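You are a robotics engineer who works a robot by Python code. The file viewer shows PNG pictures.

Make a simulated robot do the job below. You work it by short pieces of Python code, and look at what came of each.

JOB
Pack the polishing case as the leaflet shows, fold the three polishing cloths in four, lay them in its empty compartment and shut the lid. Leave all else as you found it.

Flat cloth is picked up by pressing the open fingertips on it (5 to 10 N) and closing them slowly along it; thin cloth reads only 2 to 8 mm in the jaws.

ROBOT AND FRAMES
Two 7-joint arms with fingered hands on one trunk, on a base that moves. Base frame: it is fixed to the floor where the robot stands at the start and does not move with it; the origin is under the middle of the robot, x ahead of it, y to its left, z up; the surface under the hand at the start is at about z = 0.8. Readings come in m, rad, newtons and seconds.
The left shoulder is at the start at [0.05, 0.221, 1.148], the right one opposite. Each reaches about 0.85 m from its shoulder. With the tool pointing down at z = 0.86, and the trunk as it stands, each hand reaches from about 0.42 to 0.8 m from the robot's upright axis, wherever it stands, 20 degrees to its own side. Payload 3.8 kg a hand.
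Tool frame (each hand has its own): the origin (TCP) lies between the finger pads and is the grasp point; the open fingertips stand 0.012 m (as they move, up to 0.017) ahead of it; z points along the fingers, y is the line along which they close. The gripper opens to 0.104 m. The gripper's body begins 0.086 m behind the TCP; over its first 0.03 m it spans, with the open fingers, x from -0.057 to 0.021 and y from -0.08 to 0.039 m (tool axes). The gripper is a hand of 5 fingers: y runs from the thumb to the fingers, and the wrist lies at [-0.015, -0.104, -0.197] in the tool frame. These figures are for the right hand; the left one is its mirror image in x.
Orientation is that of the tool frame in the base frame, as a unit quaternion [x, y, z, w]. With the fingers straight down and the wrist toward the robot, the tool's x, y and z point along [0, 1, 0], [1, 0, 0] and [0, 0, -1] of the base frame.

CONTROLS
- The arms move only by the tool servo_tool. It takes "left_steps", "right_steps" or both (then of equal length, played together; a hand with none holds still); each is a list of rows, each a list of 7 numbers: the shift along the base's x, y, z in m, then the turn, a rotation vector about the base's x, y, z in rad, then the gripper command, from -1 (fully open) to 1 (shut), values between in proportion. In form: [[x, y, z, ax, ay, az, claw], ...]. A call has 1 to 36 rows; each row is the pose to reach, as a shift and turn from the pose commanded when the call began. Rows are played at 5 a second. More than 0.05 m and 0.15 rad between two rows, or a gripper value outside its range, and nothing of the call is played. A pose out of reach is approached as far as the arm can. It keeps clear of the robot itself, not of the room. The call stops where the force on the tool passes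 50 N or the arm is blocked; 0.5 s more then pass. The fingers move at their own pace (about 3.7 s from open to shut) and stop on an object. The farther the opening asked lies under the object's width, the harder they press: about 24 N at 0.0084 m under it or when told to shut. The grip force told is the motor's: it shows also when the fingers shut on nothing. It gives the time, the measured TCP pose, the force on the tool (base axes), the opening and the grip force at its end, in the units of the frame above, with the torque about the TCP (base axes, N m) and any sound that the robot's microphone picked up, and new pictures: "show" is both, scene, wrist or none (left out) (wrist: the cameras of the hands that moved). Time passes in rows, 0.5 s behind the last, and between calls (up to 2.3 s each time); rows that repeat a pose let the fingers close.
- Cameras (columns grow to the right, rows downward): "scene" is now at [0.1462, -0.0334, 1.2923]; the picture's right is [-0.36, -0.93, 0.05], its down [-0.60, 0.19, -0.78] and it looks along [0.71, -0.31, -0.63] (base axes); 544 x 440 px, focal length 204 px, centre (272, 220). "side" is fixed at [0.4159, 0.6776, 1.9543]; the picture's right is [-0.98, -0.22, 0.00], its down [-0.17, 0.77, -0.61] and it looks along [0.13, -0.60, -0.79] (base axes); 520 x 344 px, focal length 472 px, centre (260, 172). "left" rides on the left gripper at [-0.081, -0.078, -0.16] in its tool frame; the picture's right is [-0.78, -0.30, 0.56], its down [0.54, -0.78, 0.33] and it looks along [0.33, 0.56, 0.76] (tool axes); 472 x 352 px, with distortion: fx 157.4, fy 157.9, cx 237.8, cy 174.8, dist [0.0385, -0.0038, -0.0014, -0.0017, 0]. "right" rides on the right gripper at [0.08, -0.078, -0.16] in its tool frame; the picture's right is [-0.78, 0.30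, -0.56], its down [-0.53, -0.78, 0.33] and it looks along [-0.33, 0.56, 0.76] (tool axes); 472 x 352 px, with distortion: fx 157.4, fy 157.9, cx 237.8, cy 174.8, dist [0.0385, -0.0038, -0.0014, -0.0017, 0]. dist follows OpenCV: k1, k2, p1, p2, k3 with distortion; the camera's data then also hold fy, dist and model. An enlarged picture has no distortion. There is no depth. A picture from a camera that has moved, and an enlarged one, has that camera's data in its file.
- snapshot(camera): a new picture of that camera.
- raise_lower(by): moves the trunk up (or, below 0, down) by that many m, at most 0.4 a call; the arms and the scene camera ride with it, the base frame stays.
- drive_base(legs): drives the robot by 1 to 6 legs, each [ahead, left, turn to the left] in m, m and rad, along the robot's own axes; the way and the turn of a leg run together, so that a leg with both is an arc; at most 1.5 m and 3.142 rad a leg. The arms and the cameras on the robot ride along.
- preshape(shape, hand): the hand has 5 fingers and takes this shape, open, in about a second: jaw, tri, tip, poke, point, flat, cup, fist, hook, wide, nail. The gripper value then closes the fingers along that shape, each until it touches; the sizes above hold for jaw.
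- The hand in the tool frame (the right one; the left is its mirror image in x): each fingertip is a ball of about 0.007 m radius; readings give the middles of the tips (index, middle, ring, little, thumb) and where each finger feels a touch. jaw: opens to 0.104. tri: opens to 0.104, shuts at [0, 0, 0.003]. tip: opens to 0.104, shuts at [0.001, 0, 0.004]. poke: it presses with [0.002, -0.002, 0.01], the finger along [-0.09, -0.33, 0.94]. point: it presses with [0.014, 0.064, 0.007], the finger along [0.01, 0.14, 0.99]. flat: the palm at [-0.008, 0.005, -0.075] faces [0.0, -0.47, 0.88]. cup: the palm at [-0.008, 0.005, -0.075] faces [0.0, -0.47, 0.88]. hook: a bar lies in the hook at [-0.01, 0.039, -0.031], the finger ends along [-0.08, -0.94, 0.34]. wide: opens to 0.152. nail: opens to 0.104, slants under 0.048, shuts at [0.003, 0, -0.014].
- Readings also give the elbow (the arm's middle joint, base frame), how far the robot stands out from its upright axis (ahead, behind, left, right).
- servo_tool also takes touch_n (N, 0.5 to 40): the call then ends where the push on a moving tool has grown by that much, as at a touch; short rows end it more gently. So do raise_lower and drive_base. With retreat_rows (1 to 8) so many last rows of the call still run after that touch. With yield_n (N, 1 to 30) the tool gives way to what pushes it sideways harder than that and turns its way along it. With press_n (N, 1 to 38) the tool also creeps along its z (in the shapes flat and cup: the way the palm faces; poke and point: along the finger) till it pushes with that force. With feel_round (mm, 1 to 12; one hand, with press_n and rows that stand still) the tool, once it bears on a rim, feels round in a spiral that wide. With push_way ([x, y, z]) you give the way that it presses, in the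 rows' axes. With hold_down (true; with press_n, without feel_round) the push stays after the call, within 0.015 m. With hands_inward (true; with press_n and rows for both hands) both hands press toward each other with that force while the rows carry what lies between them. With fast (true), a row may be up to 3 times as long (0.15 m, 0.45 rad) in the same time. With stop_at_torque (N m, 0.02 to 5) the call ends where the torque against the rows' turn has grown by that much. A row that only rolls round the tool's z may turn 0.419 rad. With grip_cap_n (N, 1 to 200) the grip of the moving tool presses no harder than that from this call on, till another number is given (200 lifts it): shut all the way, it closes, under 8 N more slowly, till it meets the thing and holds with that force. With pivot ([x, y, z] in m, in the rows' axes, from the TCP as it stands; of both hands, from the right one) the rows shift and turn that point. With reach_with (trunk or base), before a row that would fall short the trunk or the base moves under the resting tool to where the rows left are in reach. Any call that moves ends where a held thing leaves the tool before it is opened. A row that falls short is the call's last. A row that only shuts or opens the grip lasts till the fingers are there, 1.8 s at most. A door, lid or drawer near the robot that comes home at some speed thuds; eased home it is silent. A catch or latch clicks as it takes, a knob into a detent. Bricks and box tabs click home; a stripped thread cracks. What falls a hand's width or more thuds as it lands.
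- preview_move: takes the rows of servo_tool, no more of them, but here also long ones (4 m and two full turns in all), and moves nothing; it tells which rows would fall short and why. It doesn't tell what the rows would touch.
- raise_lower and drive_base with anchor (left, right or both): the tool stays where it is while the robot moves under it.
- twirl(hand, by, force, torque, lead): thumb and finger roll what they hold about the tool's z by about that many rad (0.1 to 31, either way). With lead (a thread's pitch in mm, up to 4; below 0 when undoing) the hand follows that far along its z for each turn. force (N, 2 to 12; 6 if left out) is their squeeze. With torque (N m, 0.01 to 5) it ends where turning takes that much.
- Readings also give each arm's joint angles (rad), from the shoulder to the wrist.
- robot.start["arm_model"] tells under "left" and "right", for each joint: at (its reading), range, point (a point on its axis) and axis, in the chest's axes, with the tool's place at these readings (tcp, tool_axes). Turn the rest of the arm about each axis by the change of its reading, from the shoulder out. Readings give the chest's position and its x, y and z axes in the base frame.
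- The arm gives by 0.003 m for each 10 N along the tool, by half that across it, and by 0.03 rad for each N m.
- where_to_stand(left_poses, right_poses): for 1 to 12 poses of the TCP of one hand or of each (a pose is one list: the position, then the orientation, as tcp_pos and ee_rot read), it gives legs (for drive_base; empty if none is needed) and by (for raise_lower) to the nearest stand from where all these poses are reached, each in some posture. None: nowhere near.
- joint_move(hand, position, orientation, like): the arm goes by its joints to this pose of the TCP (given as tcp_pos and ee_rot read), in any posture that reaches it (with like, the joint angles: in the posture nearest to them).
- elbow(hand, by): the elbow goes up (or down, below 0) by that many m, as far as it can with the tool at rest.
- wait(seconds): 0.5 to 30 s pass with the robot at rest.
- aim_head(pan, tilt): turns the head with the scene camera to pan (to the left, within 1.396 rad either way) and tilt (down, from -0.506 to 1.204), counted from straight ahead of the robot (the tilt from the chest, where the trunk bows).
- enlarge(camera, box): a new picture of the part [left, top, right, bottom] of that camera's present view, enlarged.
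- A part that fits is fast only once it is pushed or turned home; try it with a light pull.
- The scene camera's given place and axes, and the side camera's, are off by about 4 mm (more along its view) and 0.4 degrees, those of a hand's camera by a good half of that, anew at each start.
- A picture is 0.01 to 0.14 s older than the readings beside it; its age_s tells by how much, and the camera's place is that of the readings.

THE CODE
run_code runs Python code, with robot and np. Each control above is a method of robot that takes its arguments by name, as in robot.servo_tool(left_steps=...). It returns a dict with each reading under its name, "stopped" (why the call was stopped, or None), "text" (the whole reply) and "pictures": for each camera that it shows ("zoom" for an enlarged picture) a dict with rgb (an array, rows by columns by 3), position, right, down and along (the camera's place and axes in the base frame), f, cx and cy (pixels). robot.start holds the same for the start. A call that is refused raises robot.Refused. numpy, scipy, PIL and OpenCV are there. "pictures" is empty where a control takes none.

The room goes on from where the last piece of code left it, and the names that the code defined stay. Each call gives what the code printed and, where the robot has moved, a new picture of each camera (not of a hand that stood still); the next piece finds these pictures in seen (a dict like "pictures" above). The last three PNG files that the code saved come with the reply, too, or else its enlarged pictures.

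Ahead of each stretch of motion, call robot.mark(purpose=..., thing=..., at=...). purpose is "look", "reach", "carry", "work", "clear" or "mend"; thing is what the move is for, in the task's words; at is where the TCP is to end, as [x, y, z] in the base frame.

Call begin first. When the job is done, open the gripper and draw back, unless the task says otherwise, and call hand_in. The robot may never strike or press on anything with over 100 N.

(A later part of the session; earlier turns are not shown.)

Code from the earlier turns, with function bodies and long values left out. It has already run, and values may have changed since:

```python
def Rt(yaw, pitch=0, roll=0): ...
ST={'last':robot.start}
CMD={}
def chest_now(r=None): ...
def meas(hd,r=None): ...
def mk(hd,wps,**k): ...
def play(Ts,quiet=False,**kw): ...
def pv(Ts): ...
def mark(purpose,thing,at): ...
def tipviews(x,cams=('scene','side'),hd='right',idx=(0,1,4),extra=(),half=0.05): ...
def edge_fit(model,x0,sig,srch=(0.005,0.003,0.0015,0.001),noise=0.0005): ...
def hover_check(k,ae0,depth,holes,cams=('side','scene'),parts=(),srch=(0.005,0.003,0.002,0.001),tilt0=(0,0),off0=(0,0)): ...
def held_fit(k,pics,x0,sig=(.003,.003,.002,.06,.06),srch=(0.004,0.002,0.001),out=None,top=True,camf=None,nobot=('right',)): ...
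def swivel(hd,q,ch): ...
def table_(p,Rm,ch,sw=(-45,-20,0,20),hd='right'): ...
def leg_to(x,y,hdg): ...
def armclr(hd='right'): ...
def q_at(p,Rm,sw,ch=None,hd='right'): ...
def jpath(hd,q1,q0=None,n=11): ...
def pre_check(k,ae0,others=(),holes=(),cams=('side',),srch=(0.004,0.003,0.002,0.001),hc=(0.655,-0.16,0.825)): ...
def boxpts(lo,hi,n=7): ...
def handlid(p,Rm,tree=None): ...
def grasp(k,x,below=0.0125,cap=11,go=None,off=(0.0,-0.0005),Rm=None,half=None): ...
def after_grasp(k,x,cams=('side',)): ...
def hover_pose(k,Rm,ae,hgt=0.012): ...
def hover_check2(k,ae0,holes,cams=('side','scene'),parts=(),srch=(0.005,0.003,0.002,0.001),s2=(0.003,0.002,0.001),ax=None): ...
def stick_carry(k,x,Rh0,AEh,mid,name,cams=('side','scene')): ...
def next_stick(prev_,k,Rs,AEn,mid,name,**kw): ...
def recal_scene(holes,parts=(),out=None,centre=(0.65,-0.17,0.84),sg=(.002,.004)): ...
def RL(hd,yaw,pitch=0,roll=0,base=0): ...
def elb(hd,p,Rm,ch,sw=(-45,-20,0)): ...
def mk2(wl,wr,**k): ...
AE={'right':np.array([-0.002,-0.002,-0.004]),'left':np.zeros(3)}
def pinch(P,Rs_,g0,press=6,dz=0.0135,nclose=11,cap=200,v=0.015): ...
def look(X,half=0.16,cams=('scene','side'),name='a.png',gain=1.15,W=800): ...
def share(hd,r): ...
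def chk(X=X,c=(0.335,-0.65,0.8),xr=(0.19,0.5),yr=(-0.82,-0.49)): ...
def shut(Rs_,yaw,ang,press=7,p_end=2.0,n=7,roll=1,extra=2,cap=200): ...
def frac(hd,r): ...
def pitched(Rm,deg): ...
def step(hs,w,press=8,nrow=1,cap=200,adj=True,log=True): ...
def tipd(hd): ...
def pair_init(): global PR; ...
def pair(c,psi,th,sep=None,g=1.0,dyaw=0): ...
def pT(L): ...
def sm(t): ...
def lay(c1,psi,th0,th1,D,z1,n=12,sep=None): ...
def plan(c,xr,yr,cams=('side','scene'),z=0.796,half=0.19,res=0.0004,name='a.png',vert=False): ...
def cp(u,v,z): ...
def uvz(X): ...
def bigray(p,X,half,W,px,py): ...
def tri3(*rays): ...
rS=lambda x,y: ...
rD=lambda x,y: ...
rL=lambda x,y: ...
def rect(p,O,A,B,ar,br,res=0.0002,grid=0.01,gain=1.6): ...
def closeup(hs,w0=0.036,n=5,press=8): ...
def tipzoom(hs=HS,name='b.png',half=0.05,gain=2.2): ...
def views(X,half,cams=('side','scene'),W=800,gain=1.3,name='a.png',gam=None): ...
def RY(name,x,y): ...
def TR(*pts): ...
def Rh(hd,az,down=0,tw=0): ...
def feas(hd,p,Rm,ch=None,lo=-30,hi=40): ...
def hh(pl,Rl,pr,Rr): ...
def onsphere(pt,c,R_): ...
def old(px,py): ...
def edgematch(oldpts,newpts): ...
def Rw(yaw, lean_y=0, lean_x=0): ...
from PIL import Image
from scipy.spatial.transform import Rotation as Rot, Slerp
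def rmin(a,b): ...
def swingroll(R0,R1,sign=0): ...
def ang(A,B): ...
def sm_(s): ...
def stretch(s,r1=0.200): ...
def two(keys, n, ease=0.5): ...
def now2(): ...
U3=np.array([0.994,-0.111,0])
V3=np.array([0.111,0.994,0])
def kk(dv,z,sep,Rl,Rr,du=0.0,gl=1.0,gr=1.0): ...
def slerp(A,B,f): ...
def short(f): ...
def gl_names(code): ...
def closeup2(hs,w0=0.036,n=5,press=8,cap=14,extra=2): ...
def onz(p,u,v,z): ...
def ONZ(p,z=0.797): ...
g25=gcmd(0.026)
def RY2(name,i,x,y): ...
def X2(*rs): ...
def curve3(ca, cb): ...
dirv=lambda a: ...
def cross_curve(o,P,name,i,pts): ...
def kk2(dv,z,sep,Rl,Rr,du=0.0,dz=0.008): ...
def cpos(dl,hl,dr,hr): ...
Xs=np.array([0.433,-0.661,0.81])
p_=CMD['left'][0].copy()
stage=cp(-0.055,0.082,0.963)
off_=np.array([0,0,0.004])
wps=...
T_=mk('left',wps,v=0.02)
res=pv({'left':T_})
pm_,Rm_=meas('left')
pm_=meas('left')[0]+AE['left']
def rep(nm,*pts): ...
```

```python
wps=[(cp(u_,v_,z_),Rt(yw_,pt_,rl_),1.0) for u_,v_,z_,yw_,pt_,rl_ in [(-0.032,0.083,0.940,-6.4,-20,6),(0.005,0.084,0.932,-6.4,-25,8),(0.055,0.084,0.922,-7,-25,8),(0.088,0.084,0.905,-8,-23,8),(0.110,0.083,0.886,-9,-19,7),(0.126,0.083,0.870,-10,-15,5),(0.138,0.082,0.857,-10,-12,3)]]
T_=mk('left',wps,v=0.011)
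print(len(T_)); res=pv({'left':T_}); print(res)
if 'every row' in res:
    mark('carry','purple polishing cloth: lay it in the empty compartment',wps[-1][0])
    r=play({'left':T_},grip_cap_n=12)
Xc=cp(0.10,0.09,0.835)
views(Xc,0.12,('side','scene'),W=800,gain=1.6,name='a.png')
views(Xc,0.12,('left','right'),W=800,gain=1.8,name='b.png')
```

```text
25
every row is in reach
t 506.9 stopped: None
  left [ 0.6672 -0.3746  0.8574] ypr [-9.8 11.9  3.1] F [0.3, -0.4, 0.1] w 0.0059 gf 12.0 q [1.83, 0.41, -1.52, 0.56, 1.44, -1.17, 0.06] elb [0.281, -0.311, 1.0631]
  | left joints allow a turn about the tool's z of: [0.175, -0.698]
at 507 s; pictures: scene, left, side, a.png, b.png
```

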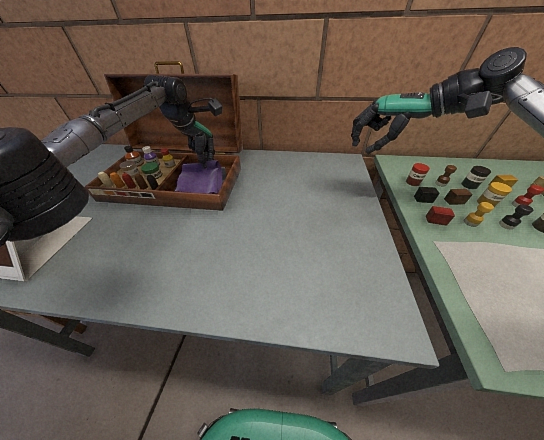

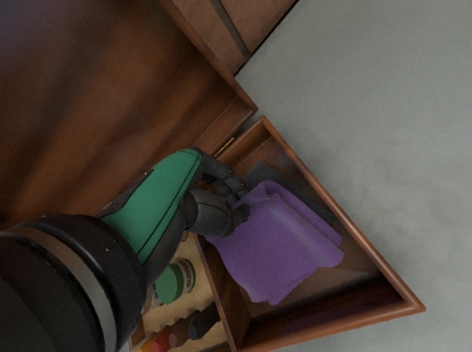

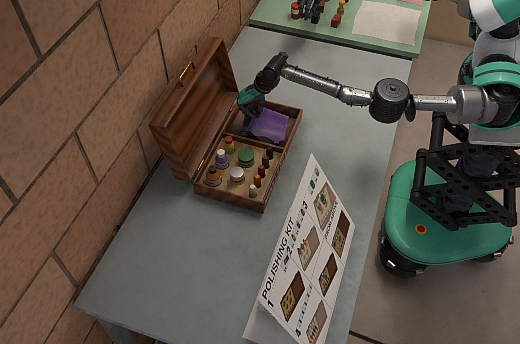

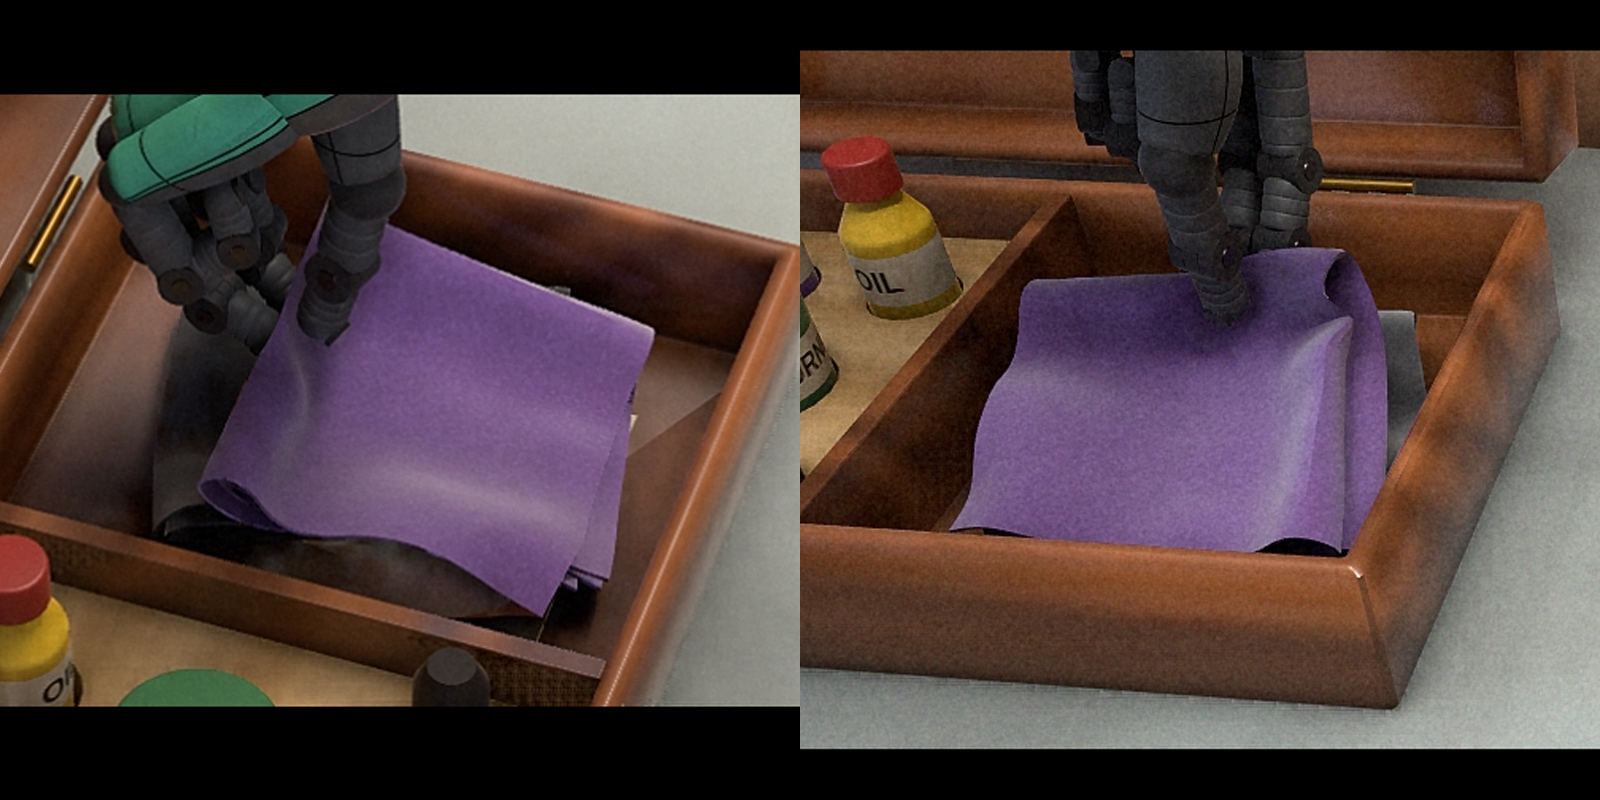

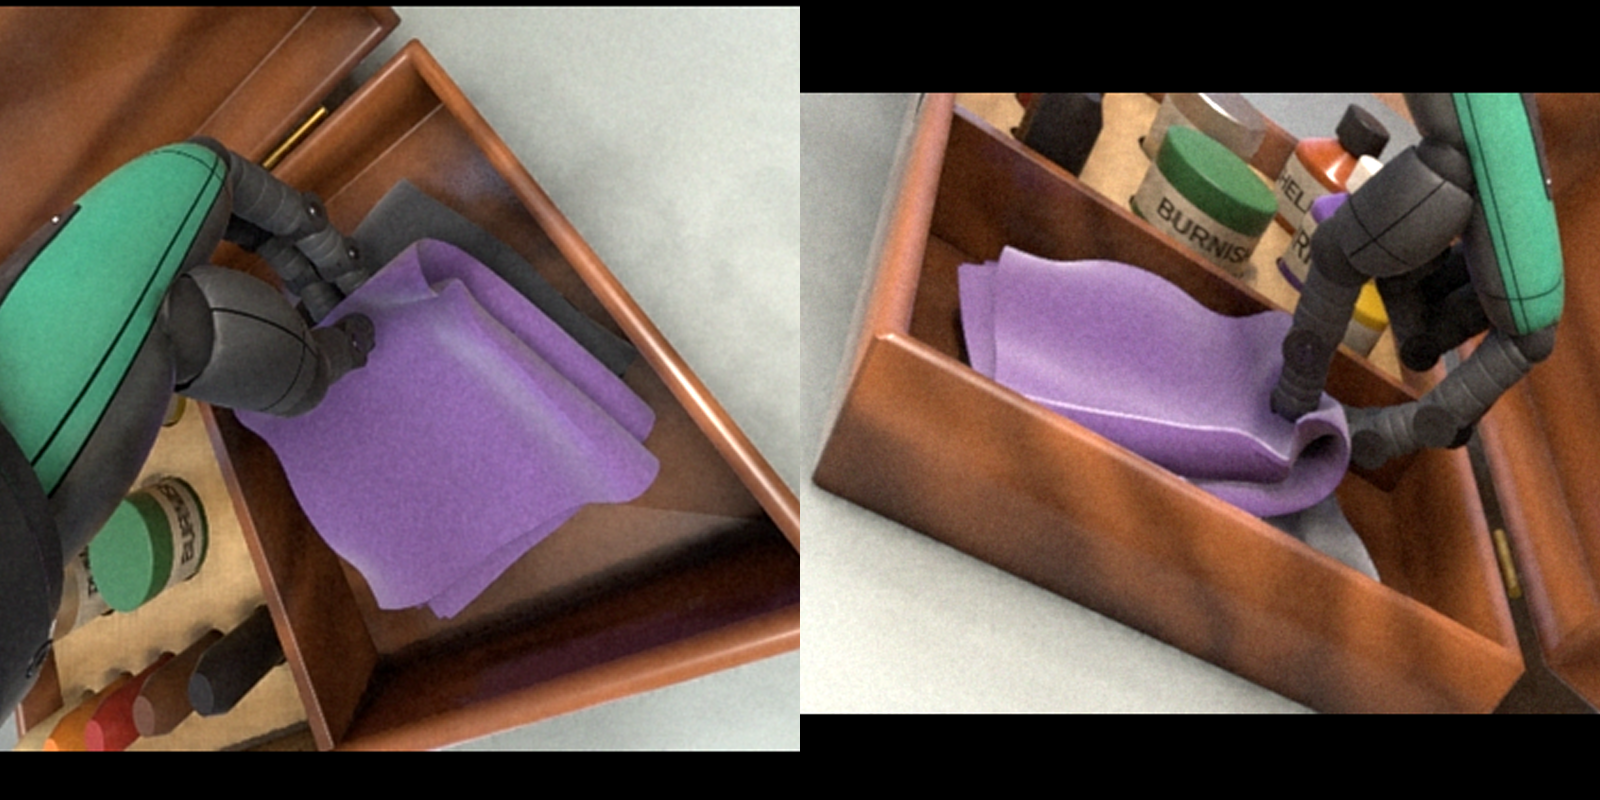

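```python
vv=0.082
T_=[(cp(u_,vv,z_),Rt(-10,pt_,rl_),g_) for u_,z_,pt_,rl_,g_ in [(0.143,0.854,-11,2,1.0),(0.145,0.853,-10,1,g25),(0.145,0.853,-10,0,g25),(0.149,0.854,-9,0,g25),(0.155,0.857,-7,0,g25),(0.160,0.861,-5,0,g25),(0.163,0.868,-3,0,g25),(0.164,0.880,-1,0,g25),(0.160,0.896,0,0,g25),(0.148,0.915,2,0,g25),(0.125,0.935,5,0,g25),(0.095,0.95,8,0,g25),(0.07,0.96,10,0,g25)]]
res=pv({'left':T_}); print(res)
if 'every row' in res:
    mark('clear','purple polishing cloth',T_[-1][0])
    r=play({'left':T_})
views(Xc,0.12,('side','scene'),W=800,gain=1.6,name='a.png')
views(Xc,0.12,('left','right'),W=800,gain=1.8,name='b.png')
```

```text
every row is in reach
t 510.0 stopped: None
  left [ 0.5998 -0.3667  0.9605] ypr [-10.1 -10.2   0. ] F [0.5, 0.2, -0.8] w 0.0257 gf 0.0 q [1.98, 1.02, -1.57, 1.57, 1.25, -0.98, 0.56] elb [0.1899, -0.1569, 1.0879]
  | left joints allow a turn about the tool's z of: [1.571, -2.094]
at 510 s; pictures: scene, left, side, a.png, b.png
```

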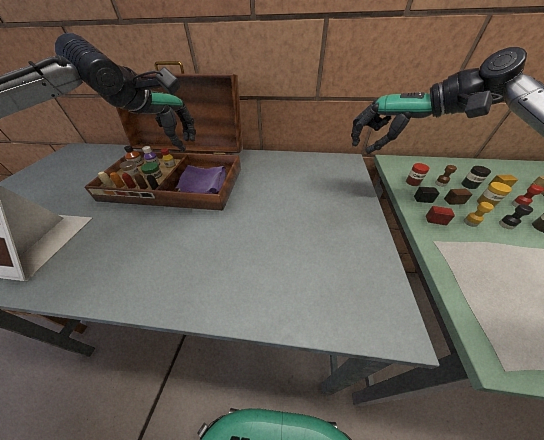

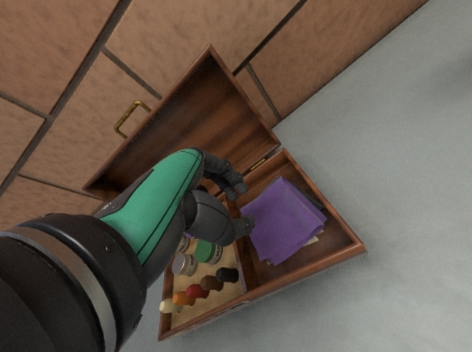

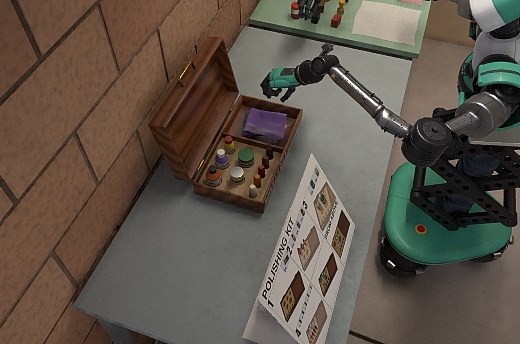

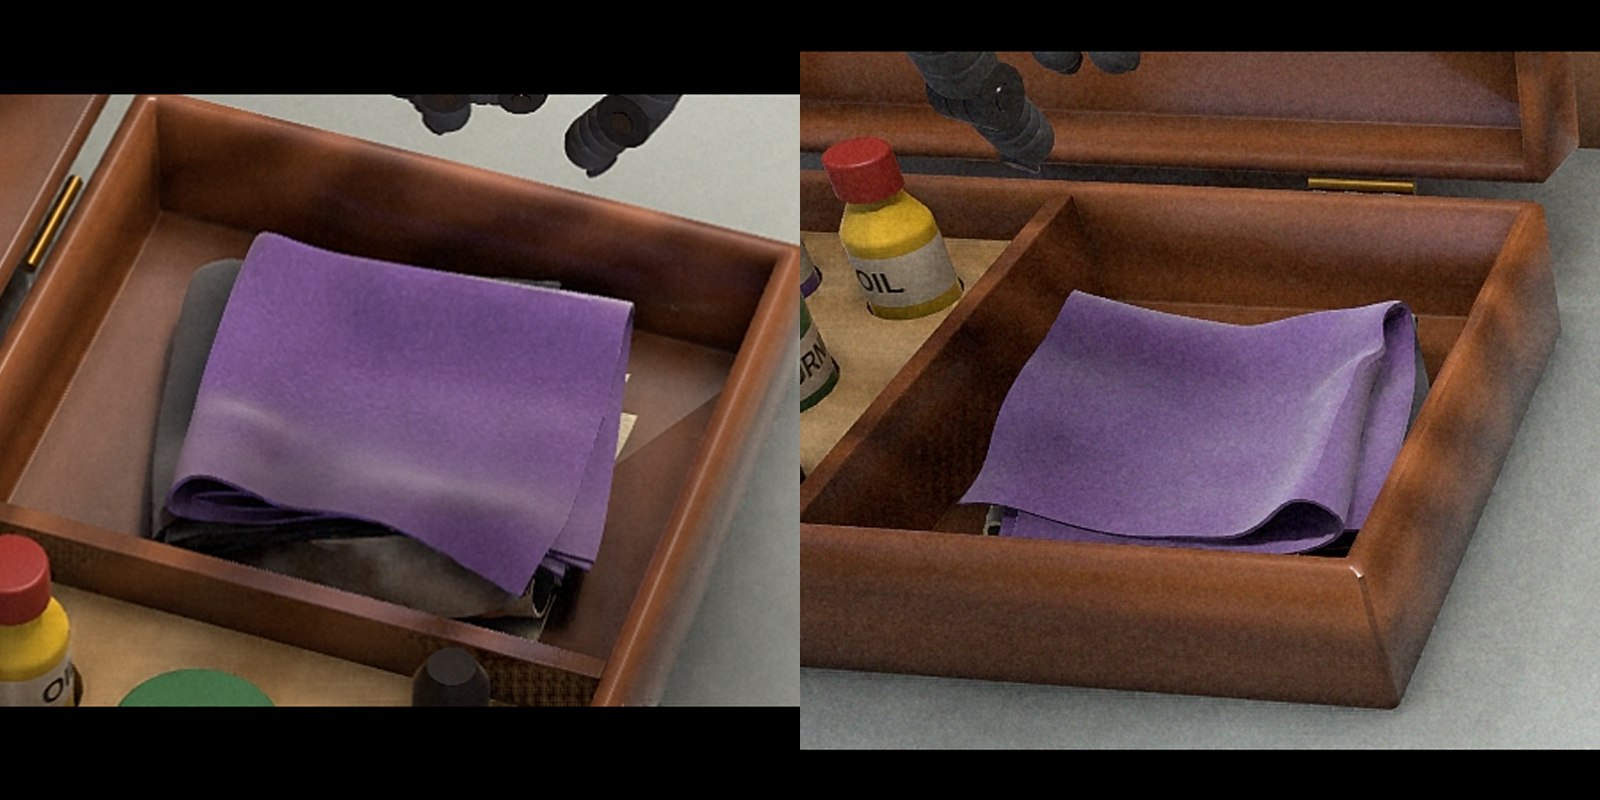

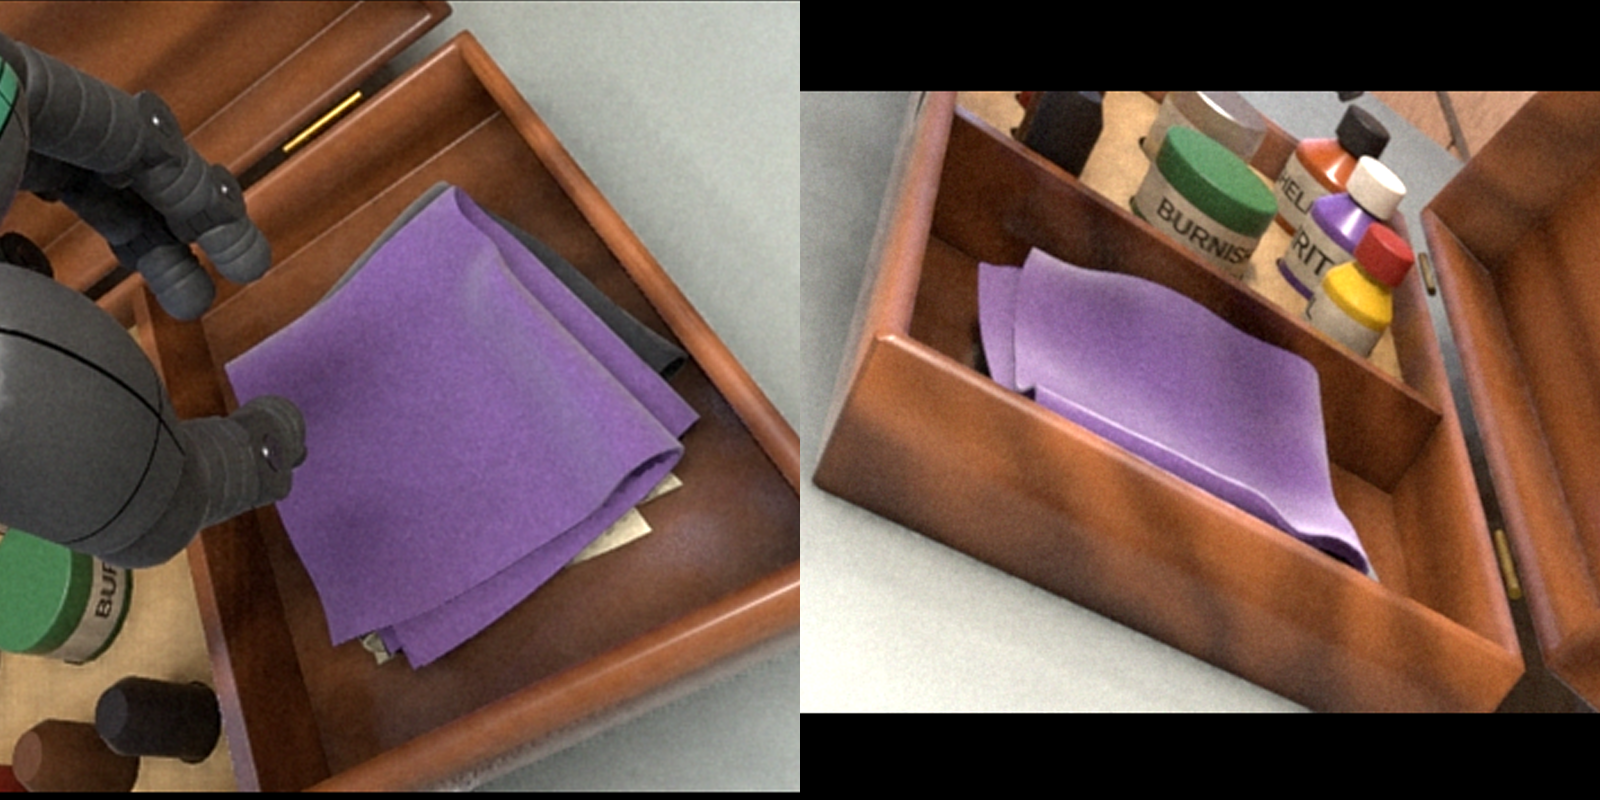

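```python
for nm_,pts_ in dict(far_r=[('a',265,233),('a',1398,302),('b',453,187)],near_r=[('a',630,302),('a',1305,501),('b',680,448)],top_corner=[('a',522,596),('a',960,502),('b',332,645),('b',1032,249)],corner2=[('a',591,571),('b',415,667),('b',978,264)],far_l=[('a',183,479),('a',1073,291),('b',227,367)]).items():
    P_,e_=TR(*pts_); print(nm_,np.round(uvz(P_),3),round(e_,4))
z1_=robot.enlarge(camera='side',box=[235,150,365,344])['pictures']['zoom']['rgb']
z2_=robot.enlarge(camera='side',box=[185,90,310,220])['pictures']['zoom']['rgb']
im1=Image.fromarray(z1_); im2=Image.fromarray(z2_); print(im1.size,im2.size)
im1.resize((int(im1.size[0]*1200/im1.size[1]),1200),Image.LANCZOS).rotate(-72,expand=True,resample=Image.BICUBIC).save('a.png')
im2.resize((int(im2.size[0]*1000/im2.size[1]),1000),Image.LANCZOS).rotate(-72,expand=True,resample=Image.BICUBIC).save('b.png')
```

```text
far_r [[0.161 0.038 0.837]] 0.0018
near_r [[0.044 0.028 0.838]] 0.0057
top_corner [[0.042 0.148 0.829]] 0.0023
corner2 [[0.027 0.126 0.822]] 0.0014
far_l [[0.147 0.149 0.844]] 0.0032
(520, 344) (520, 344)
at 510 s; pictures: b.png
```

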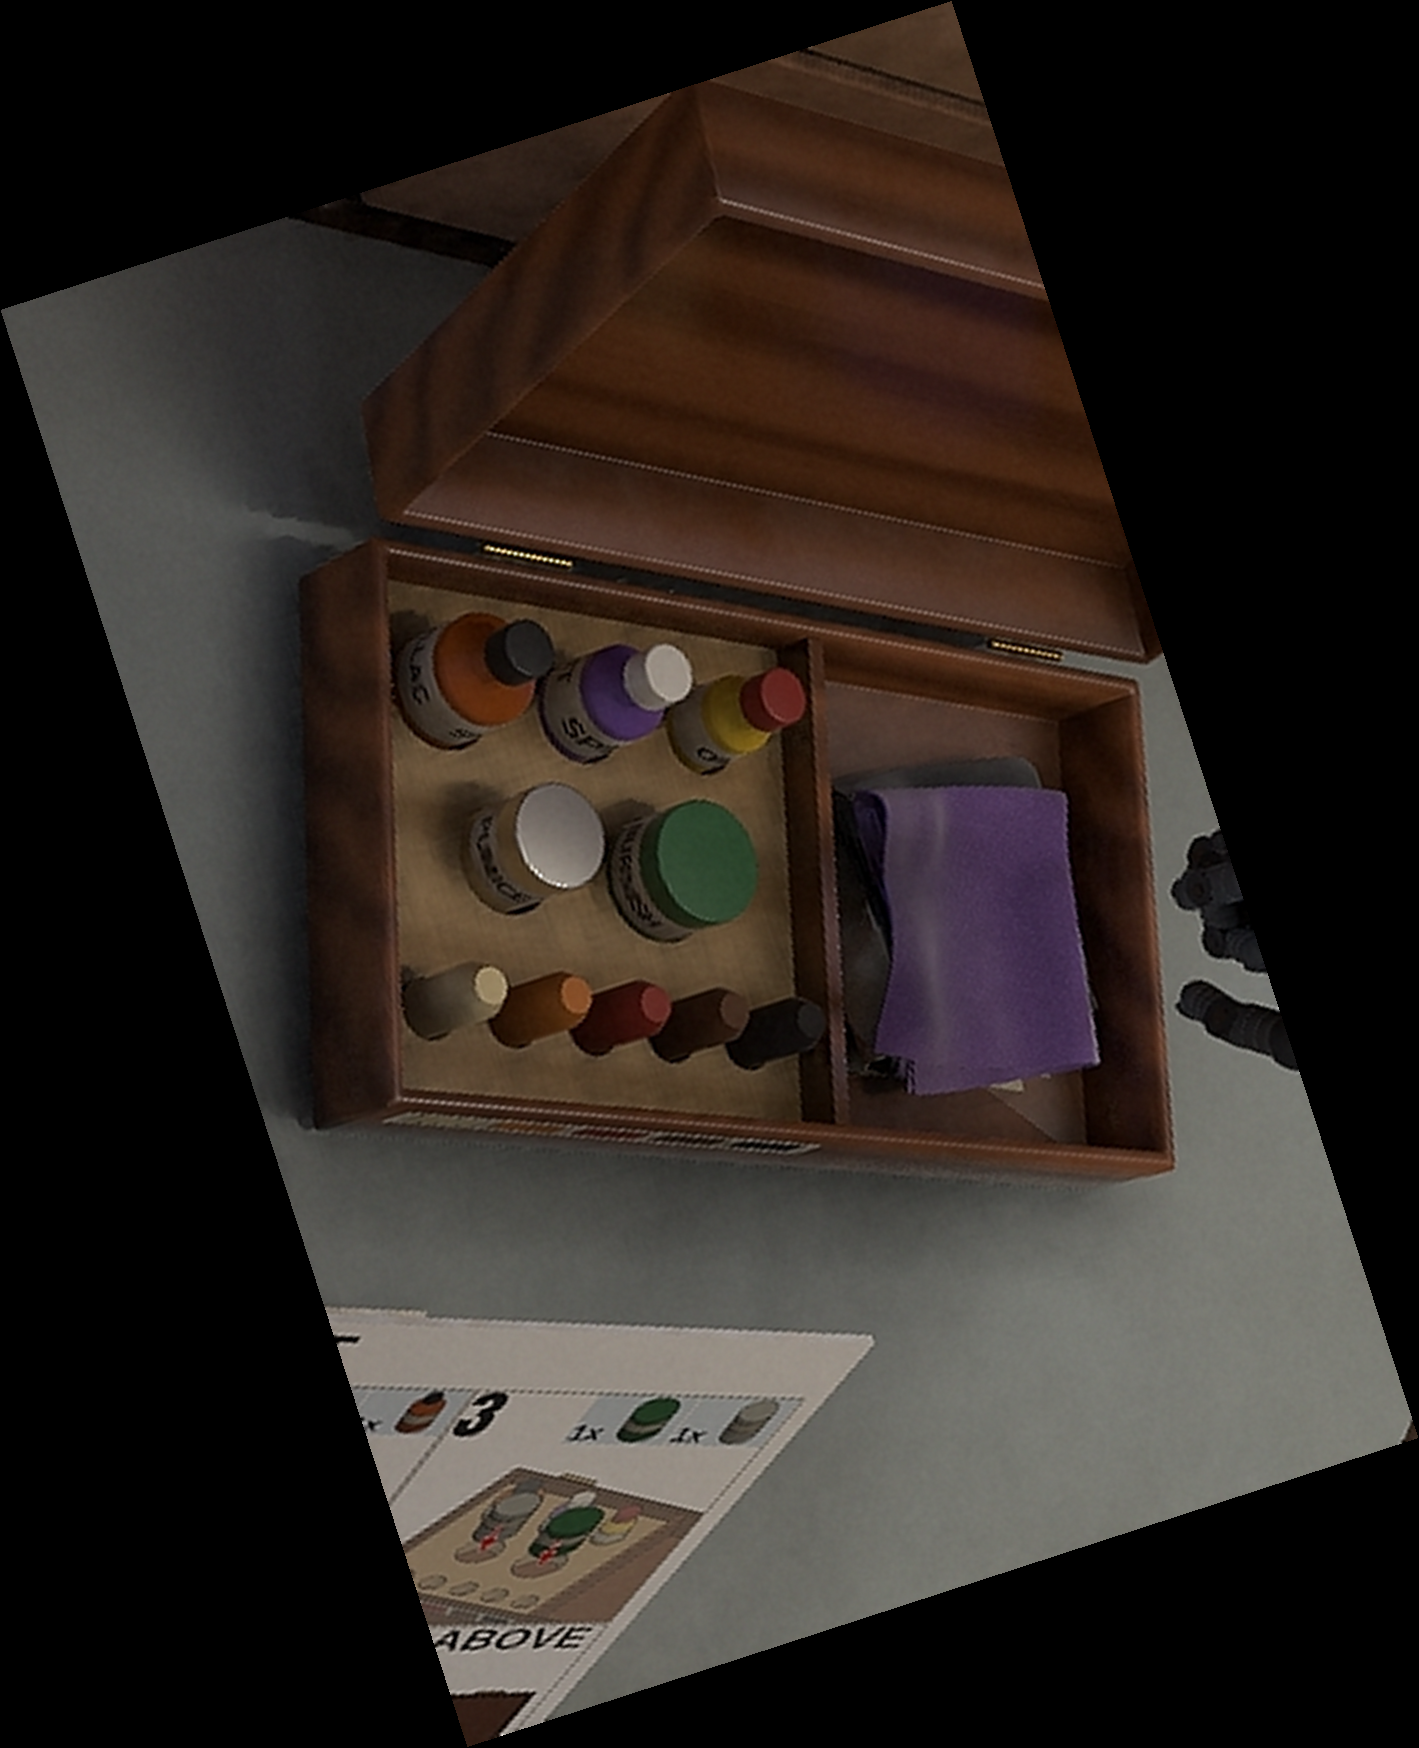

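```python
z1_=robot.enlarge(camera='side',box=[270,200,370,310])['pictures']['zoom']['rgb']
im1=Image.fromarray(np.clip(z1_.astype(float)*1.5,0,255).astype(np.uint8))
im1.resize((1040,688),Image.LANCZOS).rotate(-72,expand=True,resample=Image.BICUBIC).save('c.png')
Hc=np.array([0.84,-0.278,1.075])
views(Hc,0.07,('side','scene'),W=800,gain=1.7,name='a.png')
views(Hc,0.07,('left','right'),W=800,gain=1.7,name='b.png')
```

```text
at 510 s; pictures: c.png, a.png, b.png
```

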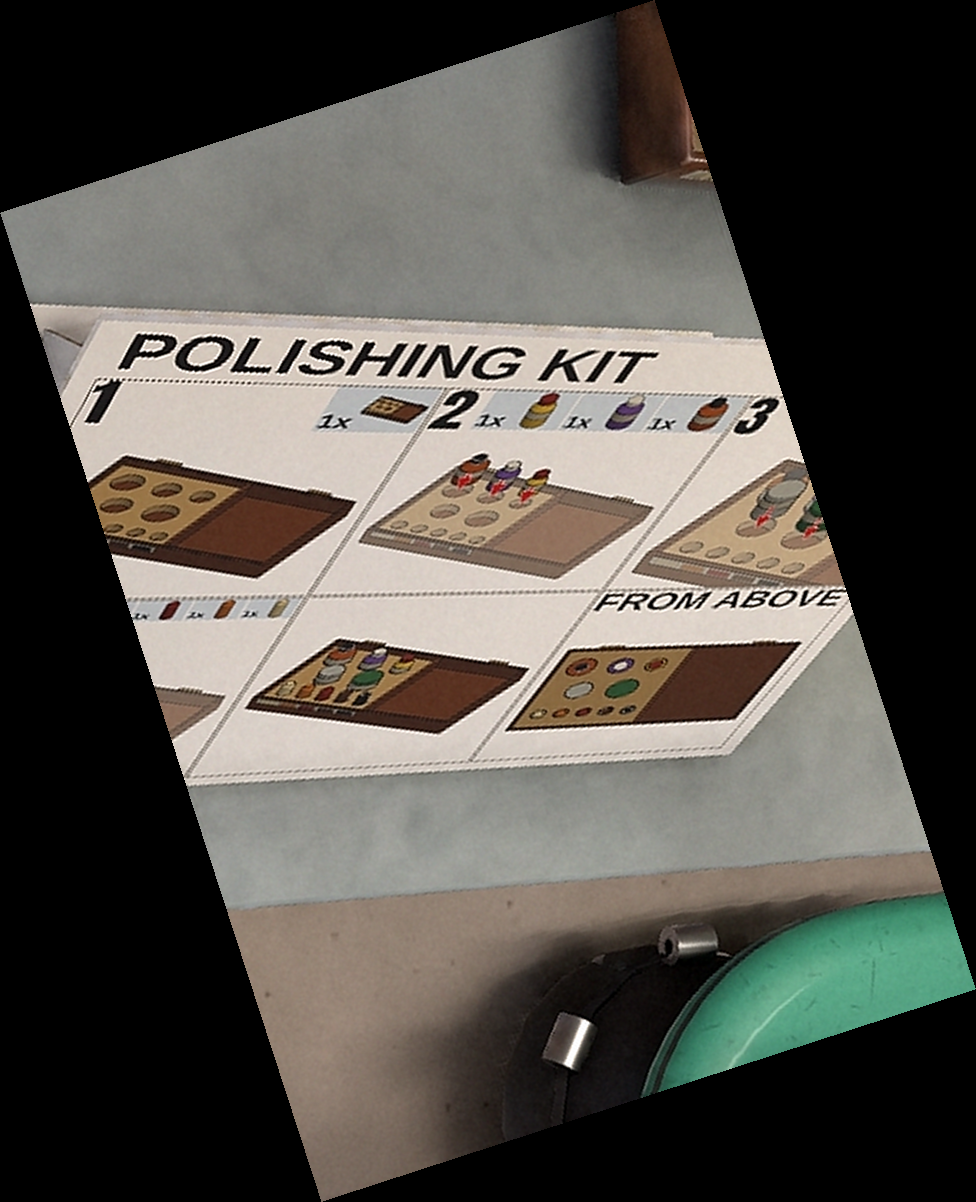

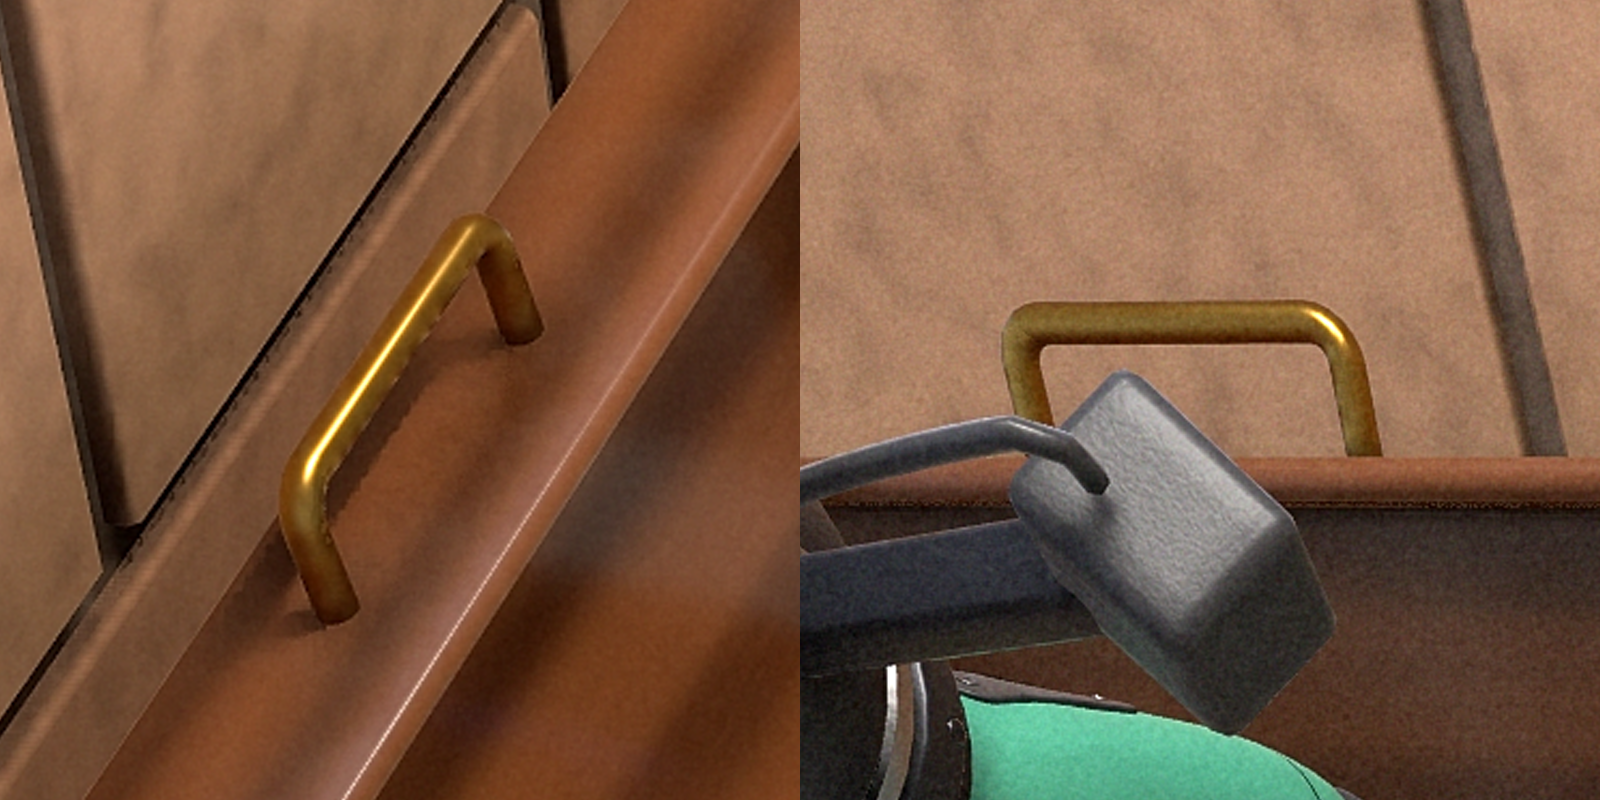

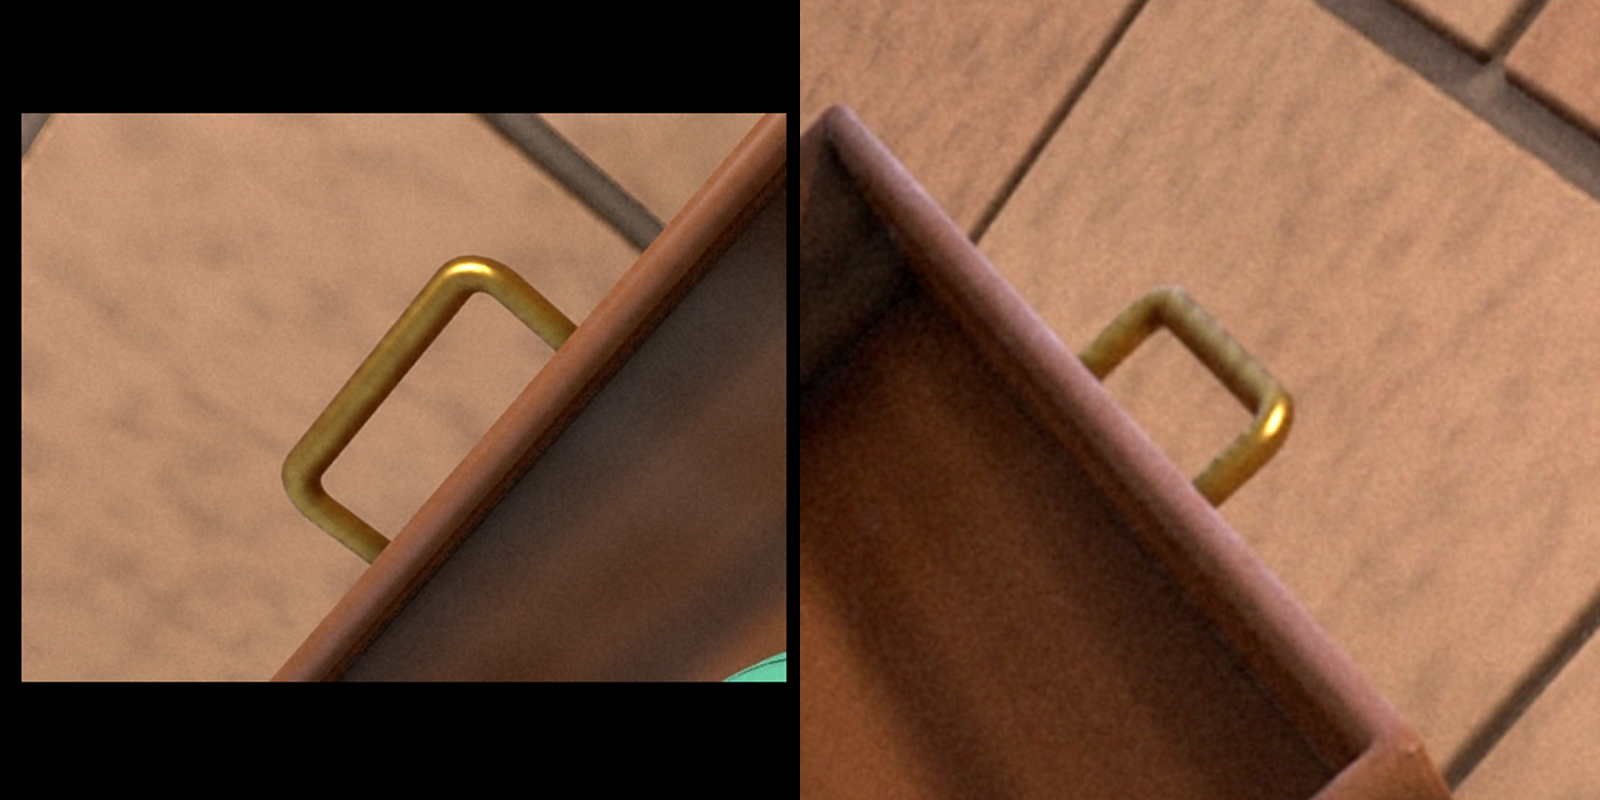

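```python
h1_=TR(('a',303,478),('a',1022,325),('b',300,475),('b',1165,300)); h2_=TR(('a',480,230),('a',1335,322),('b',472,272),('b',1278,412)); print(h1_,h2_)
Hb=(h1_[0]+h2_[0])/2; print('bar',Hb,uvz(Hb),np.linalg.norm(h1_[0]-h2_[0]))
Hg=(np.array([0.778,-0.14,0.849])+np.array([0.750,-0.399,0.849]))/2; print('hinge',uvz(Hg))
views(np.array([0.752,-0.385,0.85]),0.04,('side','scene'),W=800,gain=1.8,name='a.png')
views(np.array([0.752,-0.385,0.85]),0.04,('left','right'),W=800,gain=1.8,name='b.png')
r=ST['last']; bx,by,bh=r['robot x, y, heading']; print(bx,by,np.degrees(bh)); ch=chest_now()
def chest_at(x,y,h):
    Rz_=Rot.from_euler('z',h-bh).as_matrix()
    return (Rz_@(ch[0]-[bx,by,0])+[x,y,0],Rz_@ch[1])
Hu,Hv,Hz=np.ravel(uvz(Hb)); gu,gv,gz=np.ravel(uvz(Hg)); rad_=np.hypot(Hu-gu,Hz-gz); a_open=np.degrees(np.arctan2(Hz-gz,-(Hu-gu))); print(rad_,a_open)
def barpos(a): return cp(gu-rad_*np.cos(np.radians(a)),Hv,gz+rad_*np.sin(np.radians(a)))
for (x,y,h) in [(-0.055,-0.47,-6.4),(-0.065,-0.50,-16),(-0.06,-0.45,-16)]:
    c_=chest_at(x,y,np.radians(h)); print((x,y,h),'standoff %.3f'%((0.258+0.11*y-x)*0.994))
    for a,pt in [(a_open,45),(a_open,35),(70,45),(40,50),(6,55)]:
        print('  ',round(a),pt,feas('left',barpos(a),Rt(-6.4,pt,0),c_,-50,60))
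```

```text
(array([ 0.8435, -0.2422,  1.0848]), np.float64(0.0051)) (array([ 0.8348, -0.3157,  1.0844]), np.float64(0.0049))
bar [ 0.8392 -0.2789  1.0846] [[0.2982 0.1955 1.0846]] 0.07401418782909124
hinge [[0.2225 0.1965 0.849 ]]
-0.107 -0.587 -4.8128454790989155
0.24746282549102203 107.81259103136291
(-0.055, -0.47, -6.4) standoff 0.260
   108 45 m0.87 at sw 1 (-179..180) q[2.0, 0.6, -1.6, 0.9, 0.8, -0.4, 0.8]
   108 35 m0.64 at sw 14 (-179..179) q[2.1, 0.5, -1.9, 0.7, 1.5, -0.5, 0.4]
   70 45 m0.69 at sw -49 (-128..26) q[1.1, 0.7, -0.3, 1.8, 0.4, -1.0, 0.4]
   40 50 m0.22 at sw -49 (-120..4) q[0.4, 0.8, 0.1, 2.3, 0.3, -0.9, 0.5]
   6 55 m0.18 at sw -48 (-109..11) q[-0.2, 0.6, 0.2, 2.3, -0.3, -0.4, 0.8]
(-0.065, -0.5, -16) standoff 0.266
   108 45 m1.03 at sw -11 (-177..178) q[1.9, 1.0, -1.4, 1.1, 0.9, -0.5, 0.6]
   108 35 m0.85 at sw -2 (-178..179) q[2.1, 0.9, -1.7, 0.9, 1.3, -0.6, 0.4]
   70 45 m0.63 at sw -2 (-154..4) q[-0.3, 1.7, 0.8, 1.9, 0.6, -0.6, 1.1]
   40 50 m0.19 at sw -22 (-134..-3) q[-0.4, 1.1, 0.8, 2.3, 0.3, -0.7, 1.0]
   6 55 m0.16 at sw -48 (-107..2) q[-0.4, 0.4, 0.5, 2.4, 0.3, -0.3, 0.4]
(-0.06, -0.45, -16) standoff 0.267
   108 45 m1.10 at sw -11 (-178..179) q[1.9, 0.9, -1.4, 1.1, 0.7, -0.5, 0.8]
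   108 35 m0.93 at sw -6 (-179..180) q[2.0, 0.8, -1.5, 1.0, 1.1, -0.6, 0.5]
   70 45 m0.57 at sw -50 (-139..8) q[0.9, 0.9, -0.0, 1.9, 0.4, -1.1, 0.5]
   40 50 m0.12 at sw -13 (-124..-2) q[-0.5, 1.3, 0.8, 2.4, 0.1, -0.8, 1.2]
   6 55 m0.09 at sw -49 (-104..25) q[-0.4, 0.5, 0.4, 2.4, -0.3, -0.4, 0.8]
at 510 s; pictures: a.png, b.png
```

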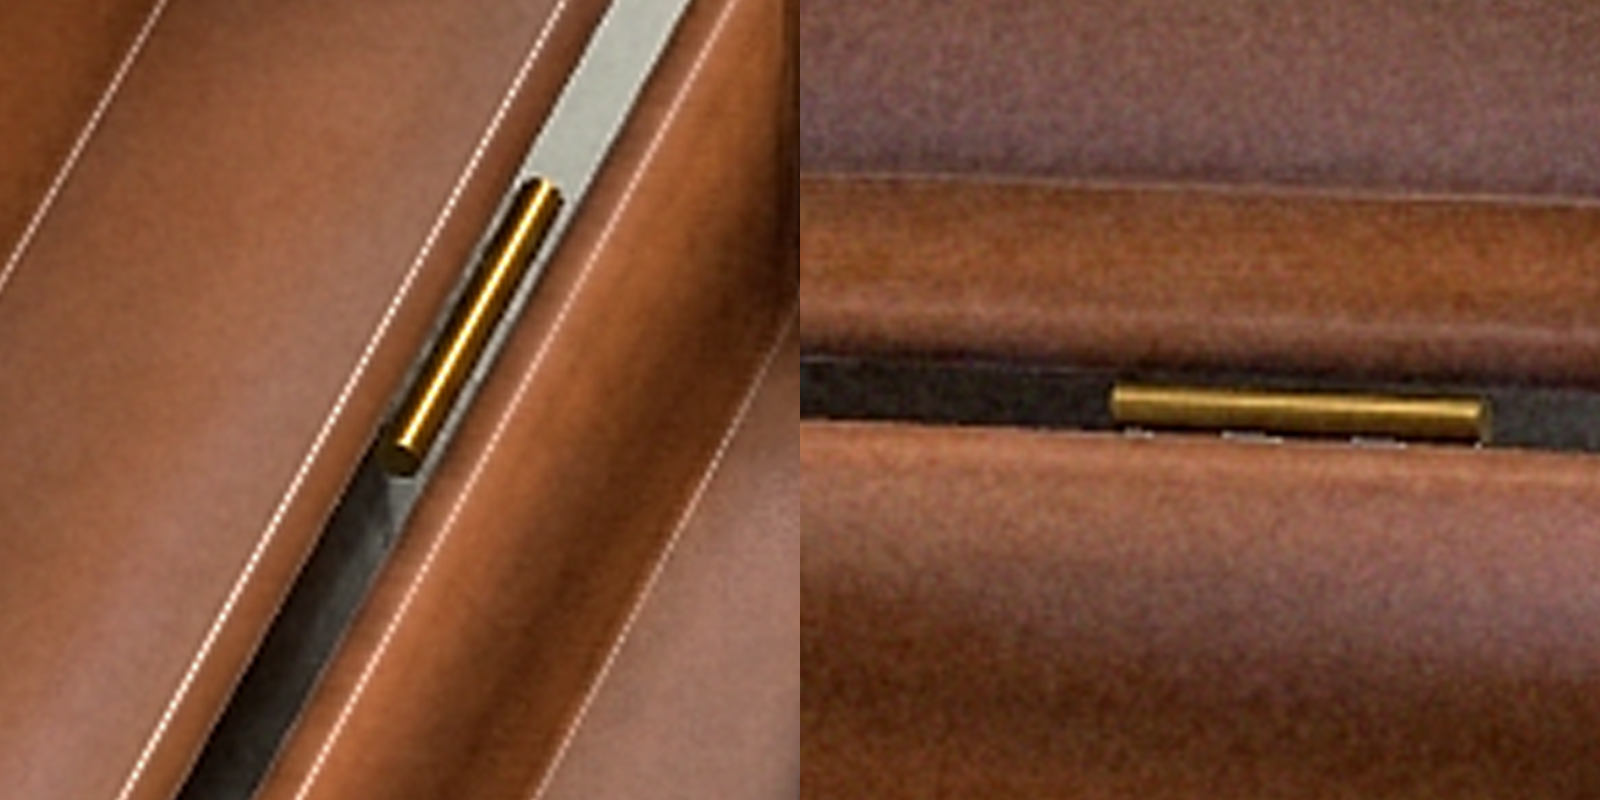

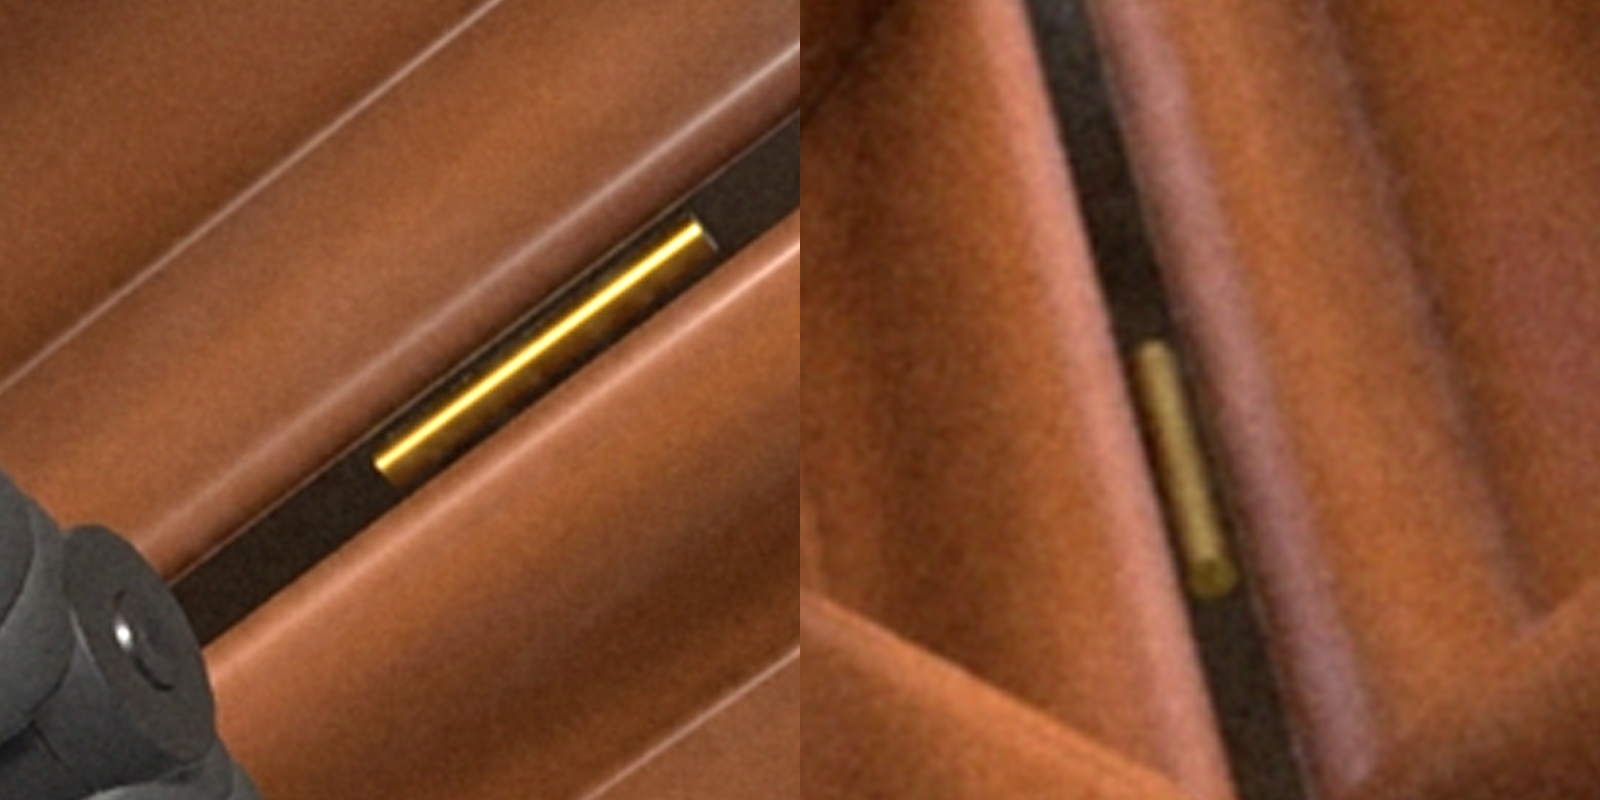

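```python
print(AE, CMD)
from PIL import Image
s=robot.snapshot(camera='scene'); Image.fromarray(s['pictures']['scene']['rgb']).resize((1088,880),Image.LANCZOS).save('a.png')
s=robot.snapshot(camera='side'); Image.fromarray(s['pictures']['side']['rgb']).resize((1040,688),Image.LANCZOS).save('b.png')
s=robot.snapshot(camera='left'); Image.fromarray(s['pictures']['left']['rgb']).resize((944,704),Image.LANCZOS).save('c.png')
```

```text
{'right': array([-0.002, -0.002, -0.004]), 'left': array([-0.0005,  0.0015, -0.003 ])} {'left': [array([ 0.5997, -0.3663,  0.96  ]), array([[ 0.1736,  0.9698,  0.171 ],
       [ 0.9848, -0.171 , -0.0302],
       [ 0.    ,  0.1736, -0.9848]]), 0.5], 'right': [array([ 0.575, -0.8  ,  0.96 ]), array([[-0.8829,  0.4353,  0.1759],
       [ 0.4695,  0.8187,  0.3308],
       [ 0.    ,  0.3746, -0.9272]]), 0.6153846153846154]}
at 510 s; pictures: a.png, b.png, c.png
```

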